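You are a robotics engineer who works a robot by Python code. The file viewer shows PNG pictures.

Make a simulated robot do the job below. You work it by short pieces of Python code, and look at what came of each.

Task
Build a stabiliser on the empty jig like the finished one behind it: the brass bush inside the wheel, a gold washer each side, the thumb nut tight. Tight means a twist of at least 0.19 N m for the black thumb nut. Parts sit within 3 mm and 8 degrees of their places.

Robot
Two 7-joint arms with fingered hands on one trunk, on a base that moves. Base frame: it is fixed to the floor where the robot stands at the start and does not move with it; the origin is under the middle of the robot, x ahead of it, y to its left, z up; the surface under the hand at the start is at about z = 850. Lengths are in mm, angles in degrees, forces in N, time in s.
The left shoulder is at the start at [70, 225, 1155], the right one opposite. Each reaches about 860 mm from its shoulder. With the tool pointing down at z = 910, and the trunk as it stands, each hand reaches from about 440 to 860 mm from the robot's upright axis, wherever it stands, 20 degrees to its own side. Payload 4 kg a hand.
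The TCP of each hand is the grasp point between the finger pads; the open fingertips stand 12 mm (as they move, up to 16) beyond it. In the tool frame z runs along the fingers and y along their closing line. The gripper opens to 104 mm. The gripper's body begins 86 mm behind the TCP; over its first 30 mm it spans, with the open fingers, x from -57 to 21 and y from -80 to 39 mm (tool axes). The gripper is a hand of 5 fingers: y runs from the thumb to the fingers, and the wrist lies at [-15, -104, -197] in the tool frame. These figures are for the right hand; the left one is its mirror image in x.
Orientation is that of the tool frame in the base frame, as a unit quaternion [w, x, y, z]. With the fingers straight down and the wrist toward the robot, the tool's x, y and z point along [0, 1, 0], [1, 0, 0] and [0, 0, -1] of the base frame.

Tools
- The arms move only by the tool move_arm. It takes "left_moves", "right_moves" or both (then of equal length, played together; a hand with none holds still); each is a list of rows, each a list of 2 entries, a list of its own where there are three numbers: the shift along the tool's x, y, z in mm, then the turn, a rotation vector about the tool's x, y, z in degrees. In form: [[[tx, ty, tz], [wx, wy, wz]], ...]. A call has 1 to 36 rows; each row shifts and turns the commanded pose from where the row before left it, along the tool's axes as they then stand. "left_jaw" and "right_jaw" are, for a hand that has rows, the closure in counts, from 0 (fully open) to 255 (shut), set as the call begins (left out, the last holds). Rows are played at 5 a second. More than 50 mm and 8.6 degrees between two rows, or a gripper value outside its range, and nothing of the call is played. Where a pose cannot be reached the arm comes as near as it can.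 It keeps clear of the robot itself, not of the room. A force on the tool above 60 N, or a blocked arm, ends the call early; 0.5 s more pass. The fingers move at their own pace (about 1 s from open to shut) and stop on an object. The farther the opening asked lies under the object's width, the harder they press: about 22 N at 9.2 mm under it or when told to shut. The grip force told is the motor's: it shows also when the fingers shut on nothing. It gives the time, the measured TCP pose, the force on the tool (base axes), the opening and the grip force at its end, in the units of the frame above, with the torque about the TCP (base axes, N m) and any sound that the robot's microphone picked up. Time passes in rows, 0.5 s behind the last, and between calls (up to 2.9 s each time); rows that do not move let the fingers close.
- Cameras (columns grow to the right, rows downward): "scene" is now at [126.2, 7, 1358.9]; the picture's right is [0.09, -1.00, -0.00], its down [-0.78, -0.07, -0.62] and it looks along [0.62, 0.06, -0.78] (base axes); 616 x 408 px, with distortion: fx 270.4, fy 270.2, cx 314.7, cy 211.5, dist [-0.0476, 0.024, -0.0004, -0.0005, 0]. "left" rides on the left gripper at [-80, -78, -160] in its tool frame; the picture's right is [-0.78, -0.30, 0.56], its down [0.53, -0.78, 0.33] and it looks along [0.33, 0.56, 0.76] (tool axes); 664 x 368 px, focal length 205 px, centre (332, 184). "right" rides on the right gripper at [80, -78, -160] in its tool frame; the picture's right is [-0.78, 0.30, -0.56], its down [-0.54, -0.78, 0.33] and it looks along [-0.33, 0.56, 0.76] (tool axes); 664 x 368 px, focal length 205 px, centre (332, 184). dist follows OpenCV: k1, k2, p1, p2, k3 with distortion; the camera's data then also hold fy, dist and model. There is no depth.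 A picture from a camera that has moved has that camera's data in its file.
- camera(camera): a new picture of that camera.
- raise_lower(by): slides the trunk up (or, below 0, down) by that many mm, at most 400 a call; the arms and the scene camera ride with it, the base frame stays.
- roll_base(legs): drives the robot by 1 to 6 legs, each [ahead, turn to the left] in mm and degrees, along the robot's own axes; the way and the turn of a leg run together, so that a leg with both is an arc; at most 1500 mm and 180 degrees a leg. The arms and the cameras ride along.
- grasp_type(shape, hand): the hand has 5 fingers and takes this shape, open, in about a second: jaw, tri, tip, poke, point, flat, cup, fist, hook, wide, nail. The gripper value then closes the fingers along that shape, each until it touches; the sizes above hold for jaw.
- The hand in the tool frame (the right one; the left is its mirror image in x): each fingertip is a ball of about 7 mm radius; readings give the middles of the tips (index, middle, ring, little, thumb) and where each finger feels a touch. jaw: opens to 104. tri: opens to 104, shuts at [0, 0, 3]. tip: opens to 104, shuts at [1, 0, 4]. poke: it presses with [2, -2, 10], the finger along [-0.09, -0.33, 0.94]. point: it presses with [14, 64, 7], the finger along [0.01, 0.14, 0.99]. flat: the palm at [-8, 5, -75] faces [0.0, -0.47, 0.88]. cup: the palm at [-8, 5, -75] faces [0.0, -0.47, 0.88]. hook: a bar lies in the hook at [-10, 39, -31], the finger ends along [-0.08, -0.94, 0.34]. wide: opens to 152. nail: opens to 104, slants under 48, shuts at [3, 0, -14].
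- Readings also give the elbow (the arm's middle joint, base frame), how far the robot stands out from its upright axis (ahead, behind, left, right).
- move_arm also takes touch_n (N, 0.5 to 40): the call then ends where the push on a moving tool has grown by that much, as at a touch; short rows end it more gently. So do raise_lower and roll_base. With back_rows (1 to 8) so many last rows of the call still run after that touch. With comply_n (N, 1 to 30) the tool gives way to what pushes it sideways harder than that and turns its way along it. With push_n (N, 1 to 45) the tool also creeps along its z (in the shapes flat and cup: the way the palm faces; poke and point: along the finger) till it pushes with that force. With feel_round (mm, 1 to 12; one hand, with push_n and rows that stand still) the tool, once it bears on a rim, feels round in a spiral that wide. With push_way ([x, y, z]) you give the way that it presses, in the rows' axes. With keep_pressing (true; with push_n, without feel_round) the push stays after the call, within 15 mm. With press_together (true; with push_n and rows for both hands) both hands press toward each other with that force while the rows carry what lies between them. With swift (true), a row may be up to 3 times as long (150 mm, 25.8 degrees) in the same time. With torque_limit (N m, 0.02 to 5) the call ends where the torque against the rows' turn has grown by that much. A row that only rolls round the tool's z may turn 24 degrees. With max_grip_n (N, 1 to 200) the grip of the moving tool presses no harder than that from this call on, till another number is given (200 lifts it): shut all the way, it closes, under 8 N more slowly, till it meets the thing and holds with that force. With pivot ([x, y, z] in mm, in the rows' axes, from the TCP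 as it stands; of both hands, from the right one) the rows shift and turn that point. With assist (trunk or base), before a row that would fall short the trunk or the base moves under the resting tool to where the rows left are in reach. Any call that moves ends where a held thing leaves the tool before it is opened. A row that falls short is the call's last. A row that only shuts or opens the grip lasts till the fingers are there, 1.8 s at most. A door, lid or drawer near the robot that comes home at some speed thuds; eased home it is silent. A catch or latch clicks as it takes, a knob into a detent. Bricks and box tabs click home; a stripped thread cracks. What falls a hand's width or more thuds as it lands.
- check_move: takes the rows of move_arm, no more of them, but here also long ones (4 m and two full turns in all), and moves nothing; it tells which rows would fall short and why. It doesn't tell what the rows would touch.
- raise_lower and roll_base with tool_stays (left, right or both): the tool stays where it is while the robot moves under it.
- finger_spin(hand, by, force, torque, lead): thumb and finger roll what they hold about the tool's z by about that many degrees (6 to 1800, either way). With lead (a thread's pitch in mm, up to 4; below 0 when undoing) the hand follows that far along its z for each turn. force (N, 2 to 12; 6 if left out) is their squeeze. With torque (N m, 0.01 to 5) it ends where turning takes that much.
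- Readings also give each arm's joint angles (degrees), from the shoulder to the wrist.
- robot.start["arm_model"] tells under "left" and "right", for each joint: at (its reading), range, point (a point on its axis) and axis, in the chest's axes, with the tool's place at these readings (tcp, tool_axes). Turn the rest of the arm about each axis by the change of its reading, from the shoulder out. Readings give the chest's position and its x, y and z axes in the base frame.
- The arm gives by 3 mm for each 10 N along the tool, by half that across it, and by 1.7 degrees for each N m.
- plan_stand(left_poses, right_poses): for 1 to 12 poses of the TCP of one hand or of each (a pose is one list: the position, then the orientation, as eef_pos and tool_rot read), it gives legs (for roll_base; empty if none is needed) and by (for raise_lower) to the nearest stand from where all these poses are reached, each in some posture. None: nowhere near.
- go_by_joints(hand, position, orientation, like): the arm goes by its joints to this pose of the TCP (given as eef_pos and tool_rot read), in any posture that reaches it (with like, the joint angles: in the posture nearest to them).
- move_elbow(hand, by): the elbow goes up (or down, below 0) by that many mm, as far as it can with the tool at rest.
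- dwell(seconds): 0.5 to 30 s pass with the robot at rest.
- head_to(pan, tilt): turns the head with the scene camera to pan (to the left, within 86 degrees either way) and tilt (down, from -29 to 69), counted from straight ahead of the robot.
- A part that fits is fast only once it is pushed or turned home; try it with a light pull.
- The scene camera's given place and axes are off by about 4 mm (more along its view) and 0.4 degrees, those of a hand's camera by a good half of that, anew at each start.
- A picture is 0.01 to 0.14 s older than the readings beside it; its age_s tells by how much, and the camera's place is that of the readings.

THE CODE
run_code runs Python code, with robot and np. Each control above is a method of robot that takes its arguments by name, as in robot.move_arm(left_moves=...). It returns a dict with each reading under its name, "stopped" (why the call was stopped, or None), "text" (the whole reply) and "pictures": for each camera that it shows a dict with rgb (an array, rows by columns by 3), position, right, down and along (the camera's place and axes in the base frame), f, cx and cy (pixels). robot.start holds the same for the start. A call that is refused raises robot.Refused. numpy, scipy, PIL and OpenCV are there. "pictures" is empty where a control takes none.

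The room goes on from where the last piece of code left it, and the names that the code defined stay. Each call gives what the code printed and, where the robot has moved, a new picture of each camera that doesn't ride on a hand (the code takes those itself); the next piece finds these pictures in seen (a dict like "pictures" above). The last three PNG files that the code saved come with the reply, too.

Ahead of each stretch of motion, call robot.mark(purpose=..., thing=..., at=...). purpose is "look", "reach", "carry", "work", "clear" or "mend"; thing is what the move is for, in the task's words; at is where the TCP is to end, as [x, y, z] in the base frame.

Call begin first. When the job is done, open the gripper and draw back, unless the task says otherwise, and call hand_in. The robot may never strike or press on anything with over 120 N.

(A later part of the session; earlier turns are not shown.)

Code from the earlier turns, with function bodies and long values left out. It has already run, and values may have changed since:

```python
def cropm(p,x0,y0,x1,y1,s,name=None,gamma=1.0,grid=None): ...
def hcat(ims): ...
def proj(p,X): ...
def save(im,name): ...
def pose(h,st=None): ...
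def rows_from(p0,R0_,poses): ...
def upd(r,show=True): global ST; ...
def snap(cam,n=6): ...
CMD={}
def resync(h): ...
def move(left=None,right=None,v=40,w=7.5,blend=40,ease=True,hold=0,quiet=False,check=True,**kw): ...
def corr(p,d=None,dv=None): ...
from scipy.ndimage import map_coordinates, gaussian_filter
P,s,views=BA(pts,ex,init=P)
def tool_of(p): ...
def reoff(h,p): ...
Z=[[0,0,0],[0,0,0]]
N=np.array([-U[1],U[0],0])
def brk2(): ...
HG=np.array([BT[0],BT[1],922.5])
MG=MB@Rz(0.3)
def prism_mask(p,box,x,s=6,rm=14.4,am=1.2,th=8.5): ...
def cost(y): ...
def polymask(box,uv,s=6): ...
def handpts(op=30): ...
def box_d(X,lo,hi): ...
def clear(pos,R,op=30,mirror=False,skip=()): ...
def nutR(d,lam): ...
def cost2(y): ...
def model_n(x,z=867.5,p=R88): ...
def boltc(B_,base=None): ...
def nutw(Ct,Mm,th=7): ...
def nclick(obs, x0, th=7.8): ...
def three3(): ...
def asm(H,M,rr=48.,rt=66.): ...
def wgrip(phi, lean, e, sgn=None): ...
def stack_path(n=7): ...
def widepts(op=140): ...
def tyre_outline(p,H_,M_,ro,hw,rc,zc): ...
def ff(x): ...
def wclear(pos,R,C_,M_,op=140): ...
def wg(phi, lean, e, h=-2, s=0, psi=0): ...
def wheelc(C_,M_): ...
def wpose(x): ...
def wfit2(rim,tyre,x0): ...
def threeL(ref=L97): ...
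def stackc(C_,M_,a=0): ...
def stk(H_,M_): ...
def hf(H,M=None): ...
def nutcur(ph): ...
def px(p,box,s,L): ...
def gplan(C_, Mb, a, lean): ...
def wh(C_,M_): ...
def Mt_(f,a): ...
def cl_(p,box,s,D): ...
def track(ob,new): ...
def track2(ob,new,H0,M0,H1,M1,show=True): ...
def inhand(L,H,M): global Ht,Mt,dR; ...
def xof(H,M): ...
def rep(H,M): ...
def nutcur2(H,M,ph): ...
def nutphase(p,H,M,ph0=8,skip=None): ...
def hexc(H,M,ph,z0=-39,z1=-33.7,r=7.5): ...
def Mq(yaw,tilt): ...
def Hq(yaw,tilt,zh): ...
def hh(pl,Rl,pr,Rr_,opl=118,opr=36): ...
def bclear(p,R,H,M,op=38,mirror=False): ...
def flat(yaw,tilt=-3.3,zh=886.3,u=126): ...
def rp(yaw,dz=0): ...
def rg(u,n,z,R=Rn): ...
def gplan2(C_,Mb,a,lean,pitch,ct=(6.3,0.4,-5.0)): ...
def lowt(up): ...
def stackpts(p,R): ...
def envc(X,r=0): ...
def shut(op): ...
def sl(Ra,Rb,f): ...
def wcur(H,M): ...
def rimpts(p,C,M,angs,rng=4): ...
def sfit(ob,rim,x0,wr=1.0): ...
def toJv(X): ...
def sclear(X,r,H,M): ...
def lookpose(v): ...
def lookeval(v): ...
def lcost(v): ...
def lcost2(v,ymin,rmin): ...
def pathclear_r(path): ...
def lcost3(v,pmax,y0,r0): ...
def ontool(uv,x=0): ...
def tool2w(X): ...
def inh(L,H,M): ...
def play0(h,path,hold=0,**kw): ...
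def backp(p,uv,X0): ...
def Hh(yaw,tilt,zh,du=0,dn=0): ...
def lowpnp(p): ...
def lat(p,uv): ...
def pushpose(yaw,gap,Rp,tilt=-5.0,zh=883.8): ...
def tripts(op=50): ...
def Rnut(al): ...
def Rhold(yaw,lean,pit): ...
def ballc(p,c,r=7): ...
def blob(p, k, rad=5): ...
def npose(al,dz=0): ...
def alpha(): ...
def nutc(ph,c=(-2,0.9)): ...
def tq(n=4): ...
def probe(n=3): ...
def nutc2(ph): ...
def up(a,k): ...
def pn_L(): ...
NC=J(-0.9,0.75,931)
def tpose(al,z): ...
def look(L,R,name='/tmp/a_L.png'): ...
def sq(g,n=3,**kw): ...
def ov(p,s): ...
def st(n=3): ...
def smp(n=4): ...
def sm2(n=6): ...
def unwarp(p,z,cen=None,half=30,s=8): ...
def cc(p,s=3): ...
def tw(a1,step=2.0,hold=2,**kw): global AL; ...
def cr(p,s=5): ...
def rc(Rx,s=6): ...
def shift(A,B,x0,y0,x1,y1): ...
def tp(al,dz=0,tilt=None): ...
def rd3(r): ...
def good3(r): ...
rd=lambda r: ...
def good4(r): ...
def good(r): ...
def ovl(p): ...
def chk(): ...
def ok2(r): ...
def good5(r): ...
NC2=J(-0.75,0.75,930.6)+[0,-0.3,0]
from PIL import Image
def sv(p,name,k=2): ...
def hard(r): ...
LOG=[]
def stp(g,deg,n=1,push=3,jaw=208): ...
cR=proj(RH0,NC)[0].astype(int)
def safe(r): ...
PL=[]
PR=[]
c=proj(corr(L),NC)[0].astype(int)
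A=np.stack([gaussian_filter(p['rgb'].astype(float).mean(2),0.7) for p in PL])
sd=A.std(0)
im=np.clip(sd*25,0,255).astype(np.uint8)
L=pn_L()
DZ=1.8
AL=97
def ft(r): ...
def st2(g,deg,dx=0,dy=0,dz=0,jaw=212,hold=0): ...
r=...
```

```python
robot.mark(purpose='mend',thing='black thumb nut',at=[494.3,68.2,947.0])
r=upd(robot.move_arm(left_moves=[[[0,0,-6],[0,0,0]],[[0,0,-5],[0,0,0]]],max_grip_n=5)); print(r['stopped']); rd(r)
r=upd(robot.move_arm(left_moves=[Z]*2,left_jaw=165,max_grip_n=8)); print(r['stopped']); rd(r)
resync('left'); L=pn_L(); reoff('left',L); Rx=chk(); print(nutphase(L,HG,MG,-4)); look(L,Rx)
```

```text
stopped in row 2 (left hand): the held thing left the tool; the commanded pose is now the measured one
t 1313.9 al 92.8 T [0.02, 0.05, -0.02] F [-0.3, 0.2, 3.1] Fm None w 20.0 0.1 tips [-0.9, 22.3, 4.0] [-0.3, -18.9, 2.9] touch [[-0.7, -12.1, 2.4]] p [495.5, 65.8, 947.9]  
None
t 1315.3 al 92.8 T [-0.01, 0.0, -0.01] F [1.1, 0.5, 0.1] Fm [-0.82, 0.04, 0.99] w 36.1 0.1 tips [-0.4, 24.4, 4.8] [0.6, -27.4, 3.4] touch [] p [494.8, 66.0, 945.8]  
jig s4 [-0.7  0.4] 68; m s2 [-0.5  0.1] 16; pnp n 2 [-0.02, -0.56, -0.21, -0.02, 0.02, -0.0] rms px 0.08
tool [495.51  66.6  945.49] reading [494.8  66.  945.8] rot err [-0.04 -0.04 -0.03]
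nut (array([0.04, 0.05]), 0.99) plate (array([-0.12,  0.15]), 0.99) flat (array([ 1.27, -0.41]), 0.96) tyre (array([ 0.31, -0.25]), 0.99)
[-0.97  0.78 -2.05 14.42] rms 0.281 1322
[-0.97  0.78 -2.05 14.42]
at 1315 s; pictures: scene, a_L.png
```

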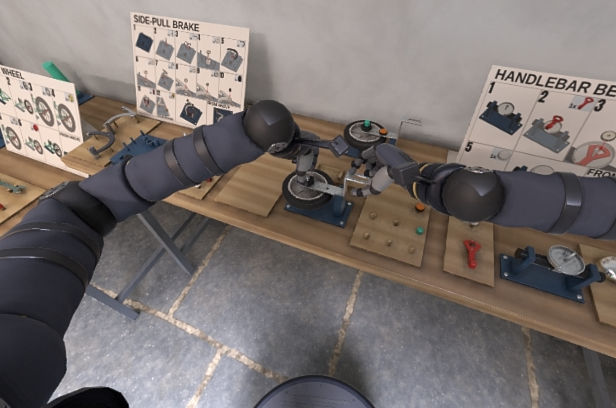

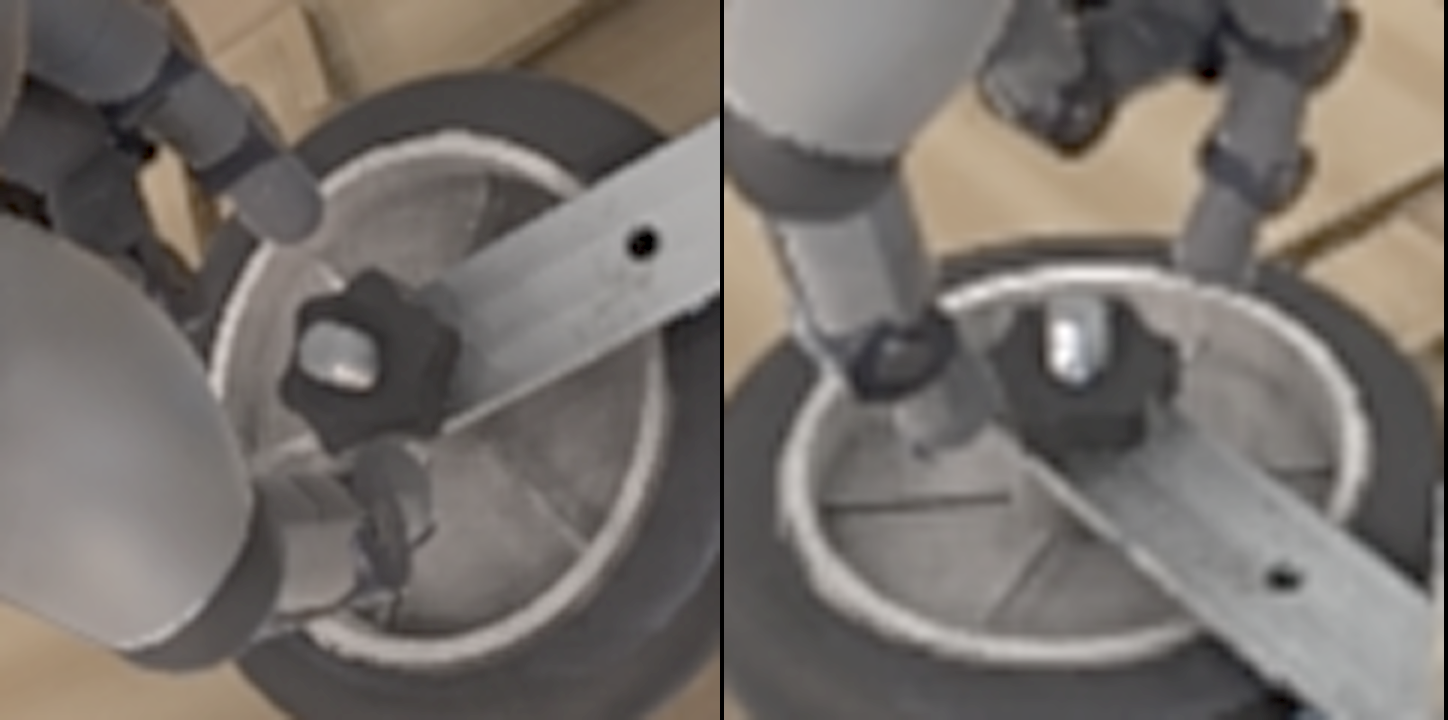

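```python
NC2=NC2-0.5*N; DZ=-1.2; AL=99; print(tp(AL,DZ)[0])
robot.mark(purpose='work',thing='black thumb nut',at=[float(x) for x in tp(AL,DZ)[0]])
move(left=[tp(AL,DZ+7),tp(AL,DZ)],v=6,w=4,check=False,quiet=True,hold=0,blend=3)
L=pn_L(); print(tool_of(L)[0])
r=upd(robot.move_arm(left_moves=[Z]*4,left_jaw=190,max_grip_n=8)); rd(r)
def hard(r): return (not r['stopped']) and r['left_fingertips'][0][1]-r['left_fingertips'][4][1]>37.5 and abs(r['left_force'][2])<4
def opn():
    r=upd(robot.move_arm(left_moves=[Z]*2,left_jaw=165,max_grip_n=8)); print('open',r['stopped']); rd(r); resync('left'); return r
for g,d in [(9,0),(10.5,0),(10.5,1.5),(10.5,1.5),(10.5,1.5)]:
    r=st2(g,d,jaw=208)
    if not hard(r): opn(); break
```

```text
[493.79  68.38 932.72]
jig s4 [-0.2 -0.2] 74; m s2 [-0.3 -0. ] 17; pnp n 2 [-0.11, -0.05, -0.13, -0.0, 0.01, -0.02] rms px 0.05
[493.98  67.7  932.66]
t 1318.1 al 99.2 T [0.0, -0.04, 0.04] F [-0.7, 0.5, 0.3] Fm [-0.09, 0.31, 0.14] w 26.4 2.0 tips [0.6, 19.1, 3.9] [-0.9, -23.3, 3.2] touch [[-0.2, 14.1, 3.6], [-0.1, -17.6, 3.1]] p [494.2, 68.3, 932.5]  
g 9 deg 0 d [0 0 0]  Ft [ 0.3 -0.4 -0.2] t 1318.8 al 99.2 T [0.02, 0.03, 0.02] F [-0.9, 0.6, -0.1] Fm [-0.34, 0.3, 0.22] w 25.9 9.0 tips [0.6, 19.1, 3.9] [0.6, -21.7, 3.0] touch [[-0.2, 14.4, 4.2], [0.0, -17.0, 3.6]] p [494.4, 68.4, 932.3]  
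g 10.5 deg 0 d [0 0 0]  Ft [-0.1 -0.2 -0.1] t 1319.3 al 99.2 T [0.01, -0.01, -0.01] F [-0.2, -0.4, -0.2] Fm [-0.25, -0.06, 0.12] w 25.0 11.0 tips [0.6, 19.1, 3.9] [0.6, -21.7, 3.0] touch [[-0.1, 14.4, 3.9], [-0.2, -16.3, 3.1]] p [494.2, 68.3, 932.3]  
g 10.5 deg 1.5 d [0 0 0]  Ft [-0.8 -1.  -0.6] t 1319.9 al 97.7 T [-0.03, 0.0, 0.04] F [-1.1, -0.6, 0.6] Fm None w 24.9 10.7 tips [0.6, 19.1, 3.9] [0.6, -21.7, 3.0] touch [[0.1, 14.4, 4.1], [-0.4, -17.4, 3.2]] p [494.3, 68.4, 932.6]  
g 10.5 deg 1.5 d [0 0 0]  Ft [ 1.  -0.6 -0.4] t 1320.7 al 96.4 T [0.03, 0.0, 0.02] F [-0.4, 1.1, 0.4] Fm None w 23.2 10.4 tips [0.1, 15.5, 3.9] [-0.3, -19.7, 2.1] touch [[0.5, 14.7, 4.2], [0.9, -15.9, 3.2]] p [494.2, 68.4, 932.9]  
open None
t 1322.3 al 96.2 T [0.02, -0.01, 0.02] F [-0.4, 0.0, 0.5] Fm [-0.14, 0.15, -0.23] w 38.4 0.0 tips [0.4, 26.4, 4.0] [-0.2, -25.5, 3.5] touch [] p [493.7, 66.8, 933.2]
at 1322 s; pictures: scene
```

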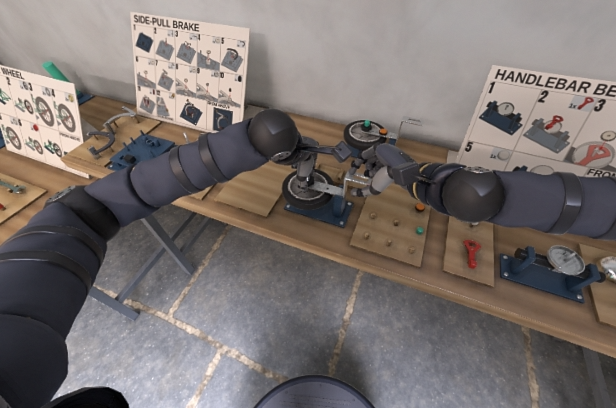

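```python
L=pn_L(); reoff('left',L); x=nutphase(L,HG,MG,-4)
DZ=-0.8; AL=102
move(left=[tp(AL,DZ)],v=6,w=4,check=False,quiet=True,hold=0)
r=upd(robot.move_arm(left_moves=[Z]*4,left_jaw=190,max_grip_n=8)); rd(r)
ok=hard(r)
if ok:
    for g in (10.5,13,15,17):
        r=upd(robot.move_arm(left_moves=[Z],left_jaw=208,max_grip_n=g)); rd(r)
        ok=hard(r)
        if not ok: break
        if r['left_grip_force']<g-1.5: break
if ok:
    r=upd(robot.move_arm(left_moves=[[[0,0,0],[0,0,16]]],torque_limit=0.2)); print('STROKE',r['stopped']); rd(r)
opn(); Rx=chk(); L=pn_L(); nutphase(L,HG,MG,-5)
```

```text
jig s4 [-0.  -0.1] 73; m s2 [0.  0.2] 17; pnp n 2 [-0.12, 0.05, 0.16, 0.0, -0.01, -0.02] rms px 0.08
tool [494.14  67.56 932.09] reading [493.7  66.8 933.2] rot err [ 0.05 -0.11  0.02]
[-0.38  0.47 -3.81 14.28] rms 0.306 1212
t 1324.8 al 101.9 T [-0.03, 0.03, 0.01] F [-0.9, -0.3, 0.4] Fm [-0.23, -0.1, 0.19] w 27.6 3.1 tips [0.3, 19.9, 3.8] [0.3, -21.5, 3.2] touch [[0.0, 15.3, 3.6], [0.3, -16.3, 3.4]] p [493.0, 67.4, 934.1]  
t 1325.5 al 101.8 T [0.02, 0.01, 0.01] F [-1.3, 0.0, -0.4] Fm [-1.12, -0.13, 0.34] w 27.8 10.4 tips [0.3, 19.9, 3.8] [-0.3, -21.8, 2.9] touch [[0.1, 15.2, 3.0], [0.1, -16.2, 2.9]] p [493.0, 67.5, 934.0]  
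t 1325.9 al 101.8 T [-0.01, 0.01, -0.02] F [-0.7, 0.1, 0.6] Fm [-0.79, -0.5, -0.28] w 27.7 13.4 tips [-0.3, 19.2, 3.5] [-0.3, -21.8, 2.9] touch [[0.2, 15.3, 3.4], [-0.2, -16.3, 3.2]] p [493.0, 67.3, 933.9]  
t 1326.2 al 102.0 T [-0.01, 0.01, 0.03] F [-0.7, -0.4, -0.4] Fm [-1.04, 0.36, 0.34] w 27.7 14.6 tips [-1.6, 18.9, 4.0] [-0.1, -21.1, 2.3] touch [[-1.0, 16.2, 3.4], [-0.6, -15.8, 2.8]] p [493.1, 67.8, 933.9]  
t 1326.6 al 101.8 T [-0.02, 0.02, 0.0] F [-1.2, -1.0, -0.4] Fm [-0.54, -0.02, -0.1] w 26.4 17.6 tips [-0.3, 18.6, 2.8] [0.1, -20.7, 1.6] touch [[0.1, 14.7, 3.8], [0.1, -16.3, 3.6]] p [493.0, 67.3, 934.0]  
STROKE None
t 1327.3 al 86.1 T [0.03, 0.02, 0.17] F [-0.4, 2.3, 0.5] Fm None w 25.1 14.9 tips [0.0, 20.1, 2.9] [-5.0, -19.7, 3.6] touch [[-1.1, 16.0, 4.6], [-3.5, -15.3, 2.3]] p [493.3, 70.2, 934.2]  
open None
t 1328.8 al 86.0 T [-0.01, -0.01, 0.0] F [0.0, 0.1, 0.3] Fm [-0.04, 0.68, 0.33] w 36.5 0.1 tips [-0.8, 24.7, 3.8] [-1.4, -25.6, 3.0] touch [] p [494.0, 69.1, 932.6]  
nut (array([ 0.3 , -0.06]), 0.98) plate (array([-0.1 ,  0.03]), 0.99) flat (array([ 0.38, -0.25]), 0.98) tyre (array([ 0.79, -0.44]), 0.97)
jig s4 [1.1 0.1] 66; m s2 [ 0.6 -0.1] 16; pnp n 2 [0.53, 0.46, 0.15, 0.02, -0.03, 0.02] rms px 0.05
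[-0.79  1.29 -4.68 14.31] rms 0.317 1379
at 1329 s; pictures: scene
```

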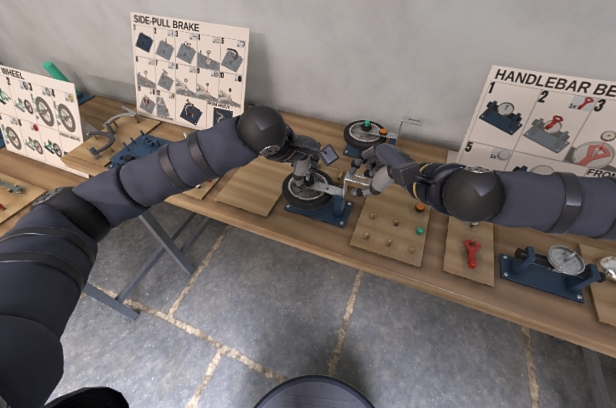

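```python
reoff('left',L)
DZ=-0.8; AL=103
move(left=[tp(AL,DZ)],v=6,w=8,check=False,quiet=True,hold=0)
r=upd(robot.move_arm(left_moves=[Z]*4,left_jaw=190,max_grip_n=8)); rd(r)
ok=hard(r)
if ok:
    for g in (10.5,13,15,17):
        r=upd(robot.move_arm(left_moves=[Z],left_jaw=212,max_grip_n=g)); rd(r)
        ok=hard(r)
        if not ok: break
        if r['left_grip_force']<g-1.5: break
if ok:
    r=upd(robot.move_arm(left_moves=[[[1.2,0,0],[0,0,22]]],swift=True,torque_limit=0.26)); print('STROKE',r['stopped']); rd(r)
    TT=[r['left_ft_torque'][2]]
    for i in range(3):
        if not (r['left_fingertips'][0][1]-r['left_fingertips'][4][1]>36 and abs(r['left_force'][2])<5): break
        d=3.0 if np.mean(TT[-2:])<0.215 else 0.0
        r=upd(robot.move_arm(left_moves=[[[0,0,0],[0,0,d]]])); print(d,r['stopped'] or '',end=' '); rd(r); TT.append(r['left_ft_torque'][2])
opn(); Rx=chk(); L=pn_L(); nutphase(L,HG,MG,-5)
```

```text
tool [493.45  68.61 933.47] reading [494.   69.1 932.6] rot err [ 0.06 -0.07 -0.25]
t 1331.5 al 102.8 T [0.01, 0.03, 0.0] F [0.3, -0.5, -0.7] Fm [-0.38, -0.11, 0.09] w 23.4 0.2 tips [-0.3, 18.1, 4.0] [1.2, -20.4, 3.3] touch [[-0.3, 13.3, 3.7], [0.6, -17.3, 2.5]] p [493.8, 68.2, 933.6]  
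t 1332.4 al 102.8 T [0.01, -0.02, -0.02] F [-0.3, -0.2, 0.2] Fm [-0.04, -0.26, -0.12] w 24.0 10.8 tips [0.6, 16.3, 2.5] [-0.6, -18.5, 3.0] touch [[-0.6, 14.4, 3.1], [0.1, -16.6, 2.2]] p [493.8, 68.3, 933.3]  
open None
t 1333.9 al 102.8 T [-0.02, -0.01, -0.01] F [-0.1, 0.2, 0.4] Fm [-0.15, -0.11, 0.22] w 38.7 0.0 tips [0.2, 25.6, 2.1] [-0.2, -26.1, 2.6] touch [] p [493.9, 68.4, 933.4]  
nut (array([0.08, 0.09]), 0.99) plate (array([-0.08, -0.03]), 0.99) flat (array([ 0.41, -0.13]), 0.96) tyre (array([ 0.5 , -0.32]), 0.98)
jig s4 [0.1 0.2] 76; m s2 [ 0.2 -0. ] 16; pnp n 2 [0.08, 0.0, 0.07, -0.0, -0.01, 0.02] rms px 0.06
[-0.64  0.59 -4.44 14.22] rms 0.38 1235
at 1334 s; pictures: scene
```

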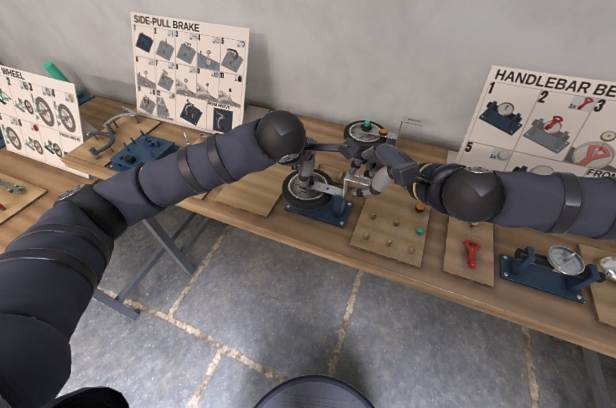

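```python
reoff('left',L); CMD['left']=(CMD['left'][0],pose('left')[1])
def firm():
    r=upd(robot.move_arm(left_moves=[Z]*4,left_jaw=190,max_grip_n=7)); rd(r)
    if not (hard(r) and r['left_grip_force']>1.5 and r['left_grip_width']>26): return False
    for g in (10.5,13,15,17):
        r=upd(robot.move_arm(left_moves=[Z],left_jaw=212,max_grip_n=g)); rd(r)
        if not hard(r): return False
        if r['left_grip_force']<g-1.5: return r['left_grip_force']>13.5
    return True
def stroke(deg=22,dx=1.2):
    r=upd(robot.move_arm(left_moves=[[[dx,0,0],[0,0,deg]]],swift=True,torque_limit=0.26)); print('STROKE',r['stopped']); rd(r)
    TT=[r['left_ft_torque'][2]]
    for i in range(3):
        if not (r['left_fingertips'][0][1]-r['left_fingertips'][4][1]>36 and abs(r['left_force'][2])<5): break
        d=3.0 if np.mean(TT[-2:])<0.215 else 0.0
        r=upd(robot.move_arm(left_moves=[[[0,0,0],[0,0,d]]])); print(d,r['stopped'] or '',end=' '); rd(r); TT.append(r['left_ft_torque'][2])
    return TT
if firm(): TT=stroke()
opn(); Rx=chk(); L=pn_L(); nutphase(L,HG,MG,-5)
```

```text
tool [494.55  68.28 932.73] reading [493.9  68.4 933.4] rot err [-0.08  0.02  0.01]
t 1335.7 al 102.8 T [-0.07, 0.03, -0.02] F [-2.7, -0.5, 0.0] Fm [-1.13, 0.01, -0.04] w 29.2 6.6 tips [-1.8, 20.1, 3.3] [0.2, -20.4, 2.4] touch [[-0.3, 14.8, 3.0], [0.6, -15.9, 3.5]] p [493.4, 68.4, 933.4]  
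t 1336.3 al 102.8 T [-0.03, 0.03, -0.01] F [-1.4, -0.1, 0.2] Fm [-2.06, 0.31, 0.36] w 27.7 10.3 tips [0.1, 20.3, 3.9] [0.2, -20.4, 2.4] touch [[0.1, 16.0, 3.0], [0.6, -15.6, 2.8]] p [493.4, 68.1, 933.4]  
t 1336.9 al 102.8 T [-0.02, 0.03, 0.01] F [-0.9, -0.5, 0.0] Fm [-1.5, -0.04, -0.46] w 28.4 12.7 tips [-0.4, 19.2, 3.1] [0.2, -20.4, 2.4] touch [[0.0, 15.9, 2.5], [-0.2, -15.2, 3.4]] p [493.5, 68.2, 933.3]  
t 1337.4 al 102.8 T [0.01, 0.07, 0.01] F [-0.9, -0.7, 0.1] Fm [-1.8, -0.21, 0.19] w 26.9 15.1 tips [-1.1, 19.5, 3.5] [-0.2, -20.0, 2.4] touch [[-0.6, 14.9, 2.7], [0.5, -14.9, 2.7]] p [493.4, 68.4, 933.5]  
t 1337.8 al 102.8 T [-0.01, 0.01, -0.02] F [-1.5, -0.3, 0.0] Fm [-1.76, 0.14, -0.52] w 26.9 16.5 tips [-0.1, 20.1, 3.7] [-0.2, -20.0, 2.4] touch [[-0.4, 15.9, 3.3], [0.1, -14.4, 3.8]] p [493.4, 68.4, 933.4]  
STROKE None
t 1338.5 al 81.1 T [0.0, 0.02, 0.2] F [-1.1, 1.0, -0.4] Fm None w 25.3 16.9 tips [-0.1, 20.1, 3.7] [-6.8, -19.0, 3.7] touch [[-1.7, 17.5, 4.1], [-4.7, -14.5, 2.9]] p [493.6, 71.2, 933.4]  
3.0  t 1339.2 al 78.5 T [0.01, -0.03, 0.35] F [0.3, 1.9, 0.1] Fm None w 26.5 16.7 tips [-0.4, 20.6, 4.0] [-5.5, -19.1, 2.8] touch [[-0.9, 16.5, 4.1], [-3.9, -14.0, 3.0]] p [493.9, 69.3, 934.3]  
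0.0  t 1339.9 al 78.3 T [-0.02, -0.03, 0.09] F [2.8, 3.6, 0.6] Fm [1.26, 2.55, 0.81] w 21.5 14.7 tips [0.0, 14.9, 2.8] [7.0, -15.1, 0.8] touch [[-0.5, 13.8, 3.0], [5.4, -12.1, 1.1]] p [495.2, 71.3, 933.6]  
open None
t 1342.0 al 78.1 T [0.01, 0.01, 0.0] F [0.2, 0.2, 0.0] Fm [0.33, 1.25, 0.39] w 37.5 0.1 tips [0.2, 24.6, 2.8] [-0.3, -25.8, 3.6] touch [] p [495.8, 70.5, 933.5]  
nut (array([ 0.09, -0.11]), 0.98) plate (array([-0.15,  0.  ]), 0.99) flat (array([ 1.18, -0.56]), 0.96) tyre (array([ 0.48, -0.25]), 0.98)
jig s4 [1.4 0.1] 61; m s2 [ 0.7 -0.1] 15; pnp n 2 [0.79, 0.42, 0.18, 0.02, -0.04, 0.03] rms px 0.06
[-0.47  0.67 -5.98 14.33] rms 0.283 1397
at 1342 s; pictures: scene
```

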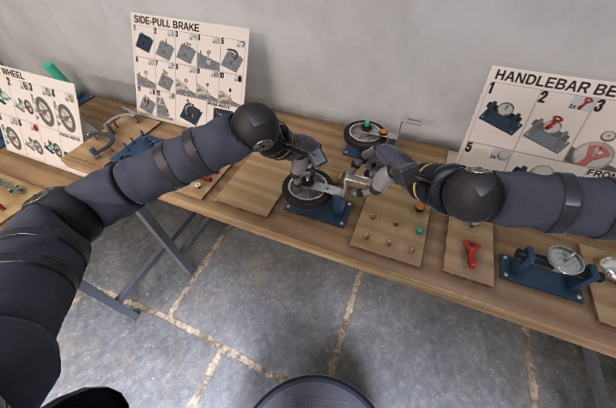

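```python
reoff('left',L)
DZ=-0.9; AL=102.5
move(left=[tp(AL,DZ)],v=6,w=8,check=False,quiet=True,hold=0)
if firm():
    r=upd(robot.move_arm(left_moves=[[[1.0,0,0],[0,0,24.5]]],swift=True,torque_limit=0.3)); print('STROKE',r['stopped']); rd(r)
    TT=[r['left_ft_torque'][2]]
    for i in range(3):
        if not (r['left_fingertips'][0][1]-r['left_fingertips'][4][1]>36 and abs(r['left_force'][2])<5): break
        r=upd(robot.move_arm(left_moves=[Z])); rd(r); TT.append(r['left_ft_torque'][2])
    print(TT)
opn(); Rx=chk(); L=pn_L(); nutphase(L,HG,MG,-6)
```

```text
tool [494.41  70.06 933.37] reading [495.8  70.5 933.5] rot err [ 0.22  0.06 -0.08]
t 1345.0 al 102.2 T [-0.02, 0.0, 0.03] F [-1.5, 0.2, -0.3] Fm [-0.94, 0.05, -0.18] w 28.3 5.0 tips [-0.9, 21.4, 3.9] [-0.1, -21.5, 2.8] touch [[-0.4, 15.8, 3.9], [-0.2, -14.6, 3.1]] p [492.2, 68.4, 933.6]  
t 1345.7 al 102.2 T [0.0, 0.03, 0.02] F [-1.5, 0.5, 0.4] Fm [-1.36, 0.29, -0.03] w 26.8 10.4 tips [-0.7, 20.1, 3.3] [-0.4, -20.6, 2.8] touch [[-0.8, 15.7, 4.3], [-0.3, -15.0, 2.8]] p [492.2, 68.4, 933.7]  
t 1346.0 al 102.2 T [0.0, 0.0, -0.04] F [-2.1, 0.3, -0.6] Fm [-1.22, 0.24, -0.05] w 27.0 13.2 tips [0.0, 20.3, 3.6] [-0.4, -20.6, 2.8] touch [[-0.1, 16.4, 3.1], [0.2, -14.5, 2.9]] p [492.3, 68.2, 933.6]  
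t 1346.5 al 102.2 T [0.01, 0.02, -0.01] F [-1.7, -0.5, 0.0] Fm [-1.2, -0.28, 0.0] w 27.0 15.3 tips [-0.6, 19.9, 2.9] [-0.4, -20.6, 2.8] touch [[0.1, 15.0, 2.7], [0.8, -14.7, 3.2]] p [492.4, 68.2, 933.5]  
t 1346.8 al 101.9 T [-0.01, -0.01, -0.05] F [-2.0, -0.9, -0.4] Fm [-1.62, -0.57, 0.04] w 27.0 17.1 tips [-0.6, 19.9, 2.9] [-0.4, -20.6, 2.8] touch [[-0.1, 16.0, 3.6], [0.1, -14.4, 2.7]] p [492.3, 68.1, 933.4]  
STROKE None
t 1347.5 al 77.8 T [0.02, -0.01, 0.19] F [0.1, 2.6, -0.5] Fm None w 24.6 17.0 tips [-0.6, 17.8, 2.8] [-5.7, -15.3, 2.0] touch [[-1.2, 17.2, 2.7], [-6.1, -15.1, 1.9]] p [494.9, 70.4, 933.7]  
[0.19]
open None
t 1349.2 al 77.5 T [0.02, 0.0, 0.03] F [-0.4, 0.3, 0.4] Fm [-0.18, 0.49, -0.02] w 38.6 0.1 tips [0.1, 25.5, 4.2] [-1.4, -25.7, 1.6] touch [] p [492.9, 69.0, 932.8]  
nut (array([ 0.29, -0.15]), 0.98) plate (array([-0.06,  0.  ]), 0.99) flat (array([ 1.26, -0.51]), 0.95) tyre (array([ 0.48, -0.35]), 0.97)
jig s4 [1.9 0.2] 60; m s2 [0.6 0.1] 15; pnp n 2 [1.24, 0.47, 0.06, 0.02, -0.04, -0.0] rms px 0.09
[-0.5   0.6  -4.51 14.28] rms 0.241 1358
at 1349 s; pictures: scene
```

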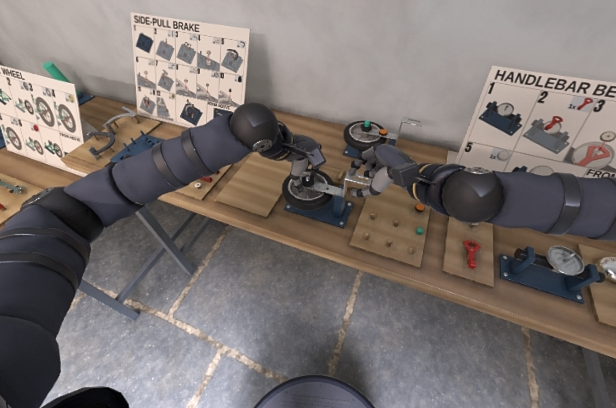

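```python
reoff('left',L)
DZ=-0.9; AL=102.8; NC2=NC2-0.4*N
move(left=[tp(AL,DZ)],v=6,w=8,check=False,quiet=True,hold=0)
if firm():
    r=upd(robot.move_arm(left_moves=[[[1.0,0,0],[0,0,24.0]]],swift=True,torque_limit=0.21)); print('STROKE',r['stopped']); rd(r)
    TT=[r['left_ft_torque'][2]]
    for i in range(2):
        if not (r['left_fingertips'][0][1]-r['left_fingertips'][4][1]>36 and abs(r['left_force'][2])<5): break
        r=upd(robot.move_arm(left_moves=[Z])); rd(r); TT.append(r['left_ft_torque'][2])
    print(TT)
opn(); Rx=chk(); L=pn_L(); nutphase(L,HG,MG,-6)
```

```text
tool [492.95  69.52 932.58] reading [492.9  69.  932.8] rot err [ 0.06 -0.25 -0.01]
t 1352.4 al 102.9 T [-0.01, -0.03, -0.04] F [-0.6, -0.2, -0.1] Fm [0.14, 0.03, 0.06] w 29.6 6.9 tips [-0.3, 19.4, 3.9] [0.2, -21.6, 1.8] touch [[0.2, 16.0, 3.0], [0.2, -15.8, 3.3]] p [494.6, 67.3, 933.5]  
t 1353.0 al 102.9 T [0.03, -0.02, 0.03] F [0.2, -0.5, -0.1] Fm [-0.17, 0.05, -0.02] w 27.0 10.5 tips [-0.9, 19.1, 3.9] [0.0, -22.3, 3.0] touch [[0.3, 14.4, 4.7], [0.9, -16.2, 3.2]] p [494.6, 67.4, 933.7]  
t 1353.6 al 102.9 T [0.0, 0.01, -0.05] F [-1.4, -0.5, 0.0] Fm [-0.27, -0.25, -0.28] w 26.5 13.1 tips [0.2, 20.0, 4.3] [-0.2, -20.6, 3.6] touch [[0.0, 14.9, 4.1], [-0.5, -16.5, 3.3]] p [494.4, 67.1, 933.8]  
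t 1354.0 al 102.9 T [0.01, -0.01, -0.01] F [-0.3, -0.8, 0.3] Fm [-0.61, -0.41, 0.17] w 26.6 15.7 tips [0.2, 20.0, 4.3] [-0.2, -20.6, 3.6] touch [[0.3, 15.0, 3.5], [-0.4, -16.0, 3.6]] p [494.4, 67.1, 933.8]  
t 1354.5 al 103.0 T [0.0, 0.01, 0.02] F [-0.7, -0.6, -0.5] Fm [-0.64, -0.38, -0.35] w 26.0 16.6 tips [-1.4, 18.9, 4.1] [-0.2, -20.6, 3.6] touch [[-1.2, 14.7, 4.7], [0.7, -15.6, 3.1]] p [494.6, 67.5, 933.8]  
STROKE None
t 1355.2 al 79.3 T [-0.01, -0.02, 0.12] F [0.6, 1.6, 0.6] Fm None w 22.2 15.8 tips [-1.2, 15.7, 4.2] [-3.5, -17.0, 2.1] touch [[-2.2, 16.0, 3.7], [-3.9, -15.0, 2.3]] p [494.4, 71.4, 933.7]  
[0.12]
open None
t 1356.7 al 79.1 T [-0.01, -0.01, -0.01] F [0.0, 0.4, -0.9] Fm [0.26, 0.68, 0.2] w 37.6 0.2 tips [0.2, 25.2, 4.4] [0.6, -25.3, 3.2] touch [] p [493.7, 69.5, 932.9]  
nut (array([ 0.2 , -0.13]), 0.98) plate (array([-0.07, -0.02]), 1.0) flat (array([ 1.24, -0.56]), 0.95) tyre (array([ 0.55, -0.38]), 0.97)
jig s4 [-0.6 -0.7] 62; m s2 [-0.2 -0.5] 15; pnp n 2 [-0.57, 0.26, -0.24, 0.02, 0.04, 0.02] rms px 0.07
[-0.89  0.9  -6.04 14.3 ] rms 0.315 1360
at 1357 s; pictures: scene
```

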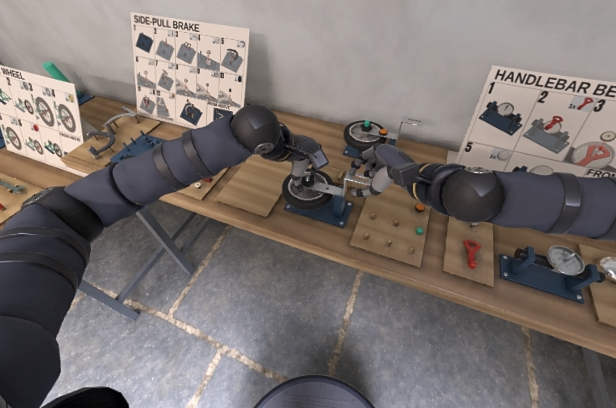

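```python
reoff('left',L)
DZ=-1.0; AL=102.3; NC2=NC2+0.5*N
move(left=[tp(AL,DZ)],v=6,w=8,check=False,quiet=True,hold=0)
if firm():
    r=upd(robot.move_arm(left_moves=[[[2.0,0,0],[0,0,22.0]],[[0.2,0,0],[0,0,1.2]],[[0.2,0,0],[0,0,1.0]]],swift=True,torque_limit=0.21)); print('STROKE',r['stopped']); rd(r)
    TT=[r['left_ft_torque'][2]]
    for i in range(2):
        if not (r['left_fingertips'][0][1]-r['left_fingertips'][4][1]>36 and abs(r['left_force'][2])<5): break
        r=upd(robot.move_arm(left_moves=[Z])); rd(r); TT.append(r['left_ft_torque'][2])
    print(TT)
opn(); Rx=chk(); L=pn_L(); nutphase(L,HG,MG,-6)
```

```text
tool [493.02  69.59 933.38] reading [493.7  69.5 932.9] rot err [ 0.12  0.   -0.01]
t 1359.7 al 102.2 T [0.0, 0.0, -0.01] F [-1.1, 0.1, -0.1] Fm [-1.04, -0.12, 0.0] w 29.0 6.1 tips [-0.4, 18.8, 3.0] [0.7, -23.1, 2.8] touch [[0.3, 14.1, 2.7], [0.1, -17.0, 2.9]] p [494.2, 69.0, 932.4]  
t 1360.2 al 102.2 T [0.02, 0.01, 0.02] F [-2.1, 0.6, -0.8] Fm [-1.72, -0.4, 0.28] w 26.5 10.6 tips [0.3, 19.1, 4.3] [0.2, -22.5, 2.5] touch [[1.0, 14.0, 3.4], [0.2, -17.4, 3.1]] p [494.3, 67.2, 934.0]  
t 1360.6 al 102.4 T [0.0, 0.0, 0.01] F [-2.2, 1.1, -0.4] Fm [-1.52, -0.25, 0.14] w 26.7 12.8 tips [-1.3, 18.1, 4.1] [0.2, -22.5, 2.5] touch [[-1.9, 14.1, 3.1], [0.3, -16.6, 3.3]] p [494.4, 67.5, 934.0]  
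t 1361.1 al 102.2 T [-0.02, 0.02, -0.04] F [-2.6, 0.0, 1.0] Fm [-2.4, -0.6, -0.16] w 26.2 15.1 tips [-0.7, 17.2, 3.7] [0.2, -22.5, 2.5] touch [[0.0, 13.8, 3.2], [1.1, -17.5, 3.5]] p [494.3, 67.1, 933.9]  
t 1361.6 al 102.4 T [-0.02, -0.01, 0.05] F [-1.7, 0.5, 0.9] Fm [-2.27, -0.03, 0.0] w 26.1 16.9 tips [-1.6, 17.6, 4.3] [0.2, -20.5, 2.9] touch [[-1.8, 13.2, 3.7], [0.3, -16.4, 2.8]] p [494.4, 67.7, 933.9]  
STROKE None
t 1362.7 al 77.9 T [0.0, -0.01, -0.01] F [1.6, 4.0, -0.1] Fm None w 22.3 15.2 tips [-1.6, 13.8, 2.7] [1.3, -16.1, 1.7] touch [[-0.9, 14.1, 3.2], [0.1, -13.7, 1.8]] p [496.1, 74.0, 933.5]  
[-0.01]
open None
t 1364.4 al 77.8 T [0.01, -0.03, -0.01] F [0.3, -0.3, 0.1] Fm [0.47, 1.4, 0.14] w 35.5 0.0 tips [-0.5, 25.3, 3.6] [0.3, -26.0, 2.4] touch [] p [494.8, 72.1, 933.3]  
nut (array([ 0.2 , -0.08]), 0.98) plate (array([-0.12, -0.01]), 0.99) flat (array([ 1.01, -0.56]), 0.96) tyre (array([ 0.61, -0.26]), 0.97)
jig s4 [ 0.9 -1.7] 61; m s2 [ 0.4 -1.3] 14; pnp n 2 [-0.08, 1.62, -0.32, 0.04, 0.02, 0.04] rms px 0.11
[-0.73  0.84 -4.52 14.4 ] rms 0.241 1337
at 1364 s; pictures: scene
```

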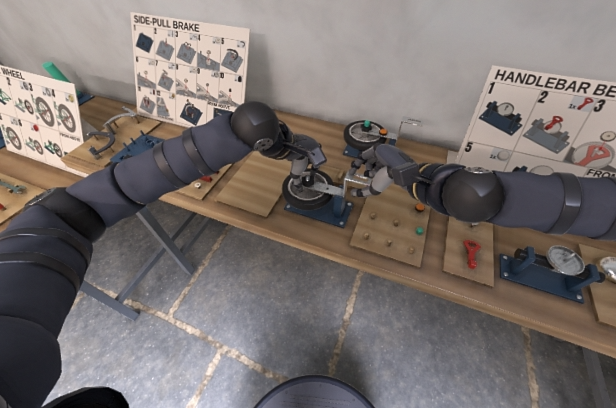

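```python
reoff('left',L)
DZ=-0.8; AL=102.6; NC2=NC2-0.3*N
move(left=[tp(AL,DZ)],v=6,w=8,check=False,quiet=True,hold=0)
L=pn_L(); print(tool_of(L)[0],tp(AL,DZ)[0])
def firm():
    r=upd(robot.move_arm(left_moves=[Z]*4,left_jaw=190,max_grip_n=7)); rd(r)
    if not (hard(r) and r['left_grip_force']>1.5 and r['left_grip_width']>26): return False
    for g in (10.5,13,15,16.5):
        r=upd(robot.move_arm(left_moves=[Z],left_jaw=212,max_grip_n=g)); rd(r)
        if not hard(r): return False
        if r['left_grip_force']<g-1.5: return r['left_grip_force']>13.5
    return True
def stroke(deg=20,dx=1.0):
    r=upd(robot.move_arm(left_moves=[[[dx,0,0],[0,0,deg]]],swift=True)); print('STROKE',r['stopped']); rd(r)
    TT=[r['left_ft_torque'][2]]
    for d in (2.0,1.5,1.0,0):
        if not (r['left_fingertips'][0][1]-r['left_fingertips'][4][1]>36 and abs(r['left_force'][2])<5): break
        r=upd(robot.move_arm(left_moves=[[[0,0,0],[0,0,d]]])); print(d,r['stopped'] or '',end=' '); rd(r); TT.append(r['left_ft_torque'][2])
    print(TT); return TT
if firm(): TT=stroke()
opn(); Rx=chk(); L=pn_L(); nutphase(L,HG,MG,-6)
```

```text
tool [494.56  70.63 932.83] reading [494.8  72.1 933.3] rot err [ 0.19 -0.11 -0.11]
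jig s4 [-0.   0.8] 77; m s2 [0.1 0.2] 17; pnp n 2 [0.41, -0.29, 0.04, -0.01, -0.02, 0.02] rms px 0.08
[494.65  67.8  932.03] [493.61  68.47 933.12]
t 1367.2 al 102.7 T [-0.02, -0.03, 0.01] F [-0.3, -0.3, -0.6] Fm [-0.29, -0.07, -0.17] w 27.9 0.1 tips [0.0, 21.2, 3.9] [-0.3, -21.7, 3.0] touch [[-0.6, 13.8, 4.2], [-0.3, -16.7, 3.0]] p [494.6, 68.2, 932.2]  
open None
t 1368.0 al 102.7 T [-0.01, 0.0, -0.02] F [-0.3, 0.8, 0.0] Fm [-0.47, 0.28, -0.39] w 37.5 0.0 tips [1.9, 24.8, 3.2] [0.0, -26.3, 3.3] touch [] p [494.9, 68.4, 932.4]  
nut (array([ 0.14, -0.01]), 0.98) plate (array([-0.05, -0.02]), 0.99) flat (array([ 1.2 , -0.56]), 0.95) tyre (array([ 0.47, -0.32]), 0.97)
jig s4 [-0.1  0.6] 76; m s2 [-0.   0.4] 17; pnp n 2 [0.3, -0.29, 0.1, -0.01, -0.02, -0.0] rms px 0.03
[-0.77  0.78 -5.23 14.28] rms 0.342 1227
at 1368 s; pictures: scene
```

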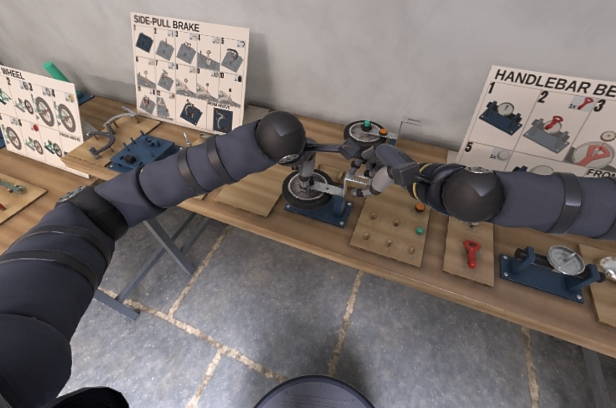

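```python
reoff('left',L)
def firm():
    r=upd(robot.move_arm(left_moves=rows_from(*CMD['left'],[tp(AL,DZ)])+[Z]*3,left_jaw=190,max_grip_n=7.5)); rd(r); CMD['left']=tp(AL,DZ)
    if not (hard(r) and r['left_grip_width']>26): return False
    for g in (10.5,13,15,16.5):
        r=upd(robot.move_arm(left_moves=[Z],left_jaw=212,max_grip_n=g)); rd(r)
        if not hard(r): return False
        if r['left_grip_force']<g-1.5 and g>11: return r['left_grip_force']>13.5
    return True
if firm(): TT=stroke()
opn(); Rx=chk(); L=pn_L(); nutphase(L,HG,MG,-6)
```

```text
tool [494.66  67.75 932.19] reading [494.9  68.4 932.4] rot err [ 0.02 -0.07 -0.1 ]
t 1369.3 al 102.7 T [0.01, -0.04, -0.01] F [0.0, 0.9, -0.6] Fm [-0.8, -0.1, 0.02] w 28.9 6.9 tips [-0.4, 20.0, 4.5] [-1.0, -20.2, 2.5] touch [[-1.0, 14.2, 3.1], [-1.8, -15.5, 3.3]] p [493.0, 68.3, 933.1]  
t 1369.9 al 102.7 T [0.02, 0.02, -0.01] F [-0.4, 0.5, 0.0] Fm [-1.25, 0.14, -0.24] w 27.6 11.1 tips [-1.3, 20.3, 4.0] [-1.0, -20.2, 2.5] touch [[0.2, 14.6, 2.7], [-1.6, -16.3, 3.2]] p [493.0, 68.3, 933.3]  
t 1370.6 al 102.7 T [-0.03, 0.01, -0.04] F [-0.2, -0.7, 0.7] Fm [-1.14, 0.18, -0.09] w 26.0 12.5 tips [0.0, 20.3, 3.5] [-1.0, -20.2, 2.5] touch [[-0.1, 15.2, 3.1], [-0.8, -15.8, 3.2]] p [493.0, 68.1, 933.3]  
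t 1371.0 al 102.7 T [-0.01, 0.04, -0.01] F [-1.0, -0.9, 0.5] Fm [-1.17, 0.14, 0.09] w 26.3 15.2 tips [0.5, 19.1, 3.5] [-1.0, -20.2, 2.5] touch [[0.3, 15.1, 2.6], [-0.5, -15.7, 3.4]] p [493.0, 68.3, 933.3]  
t 1371.3 al 102.7 T [0.01, 0.0, -0.04] F [-1.3, 0.0, -0.4] Fm [-1.46, 0.45, 0.18] w 26.6 16.7 tips [0.5, 19.1, 3.5] [0.0, -20.4, 2.7] touch [[-0.1, 15.5, 3.6], [-1.0, -15.3, 3.6]] p [493.0, 68.3, 933.2]  
STROKE None
t 1372.0 al 82.5 T [0.0, -0.01, 0.06] F [-1.0, 0.3, 0.5] Fm None w 23.4 16.1 tips [-0.2, 16.8, 2.7] [-4.7, -15.4, 2.1] touch [[0.0, 16.1, 3.2], [-4.2, -13.4, 1.6]] p [492.4, 70.4, 934.9]  
[0.06]
open None
t 1373.5 al 82.6 T [0.01, 0.03, -0.02] F [-0.5, 0.2, -1.0] Fm [-0.1, 0.01, -0.29] w 38.8 0.1 tips [-0.1, 25.8, 3.2] [-1.2, -26.1, 3.3] touch [] p [492.7, 70.5, 935.0]  
nut (array([0.09, 0.02]), 0.98) plate (array([-0.06, -0.03]), 0.99) flat (array([ 0.33, -0.18]), 0.97) tyre (array([ 0.61, -0.32]), 0.97)
jig s4 [2.  0.1] 65; m s2 [ 0.7 -0.5] 15; pnp n 2 [1.28, 0.7, -0.18, 0.03, -0.01, 0.04] rms px 0.12
[-0.95  0.79 -5.36 14.32] rms 0.294 1486
at 1374 s; pictures: scene
```

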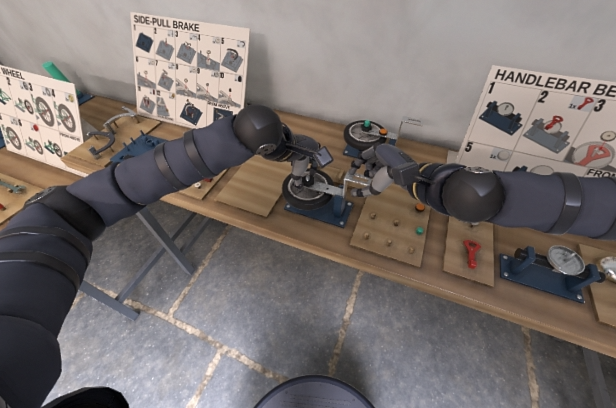

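```python
S=snap('scene'); L=pn_L(); R=snap('right')
print({k:np.round(P[k],1).tolist() for k in ['refl','cap','m cap','m refl','br hole1','br hole2','peg1','peg2']})
cs=proj(corr(S),[450,-195,870])[0].astype(int); print(cs)
im1=cropm(S,cs[0]-40,cs[1]-35,cs[0]+40,cs[1]+35,9,gamma=0.8,grid=10)
cm=proj(corr(L),[707,-90,930])[0].astype(int); print(cm, proj(corr(L),[[412,-190,865],[489,-199,870]]), proj(corr(R),[[412,-190,865],[489,-199,870]]))
im2=cropm(L,max(0,cm[0]-45),max(0,cm[1]-35),cm[0]+45,max(0,cm[1]-35)+70,9,gamma=0.8,grid=10)
save(hcat([im1,im2]),'/tmp/a_S.png'); sv(L,'/tmp/l.png')
```

```text
jig s4 [2.  0.1] 65; m s2 [ 0.7 -0.5] 15; pnp n 2 [1.27, 0.71, -0.17, 0.03, -0.01, 0.04] rms px 0.12
{'refl': [489.2, -198.7, 873.7], 'cap': [427.8, -127.9, 866.5], 'm cap': [713.2, -66.9, 947.2], 'm refl': [700.7, -113.5, 930.6], 'br hole1': [608.8, 76.1, 869.3], 'br hole2': [595.7, 29.9, 869.1], 'peg1': [386.8, -119.8, 870.3], 'peg2': [442.7, -140.2, 869.5]}
[419 220]
[320  57] [[632.64  45.96]
 [527.5   31.18]] [[443.31 396.61]
 [453.73 319.83]]
at 1374 s; pictures: a_S.png, l.png
```

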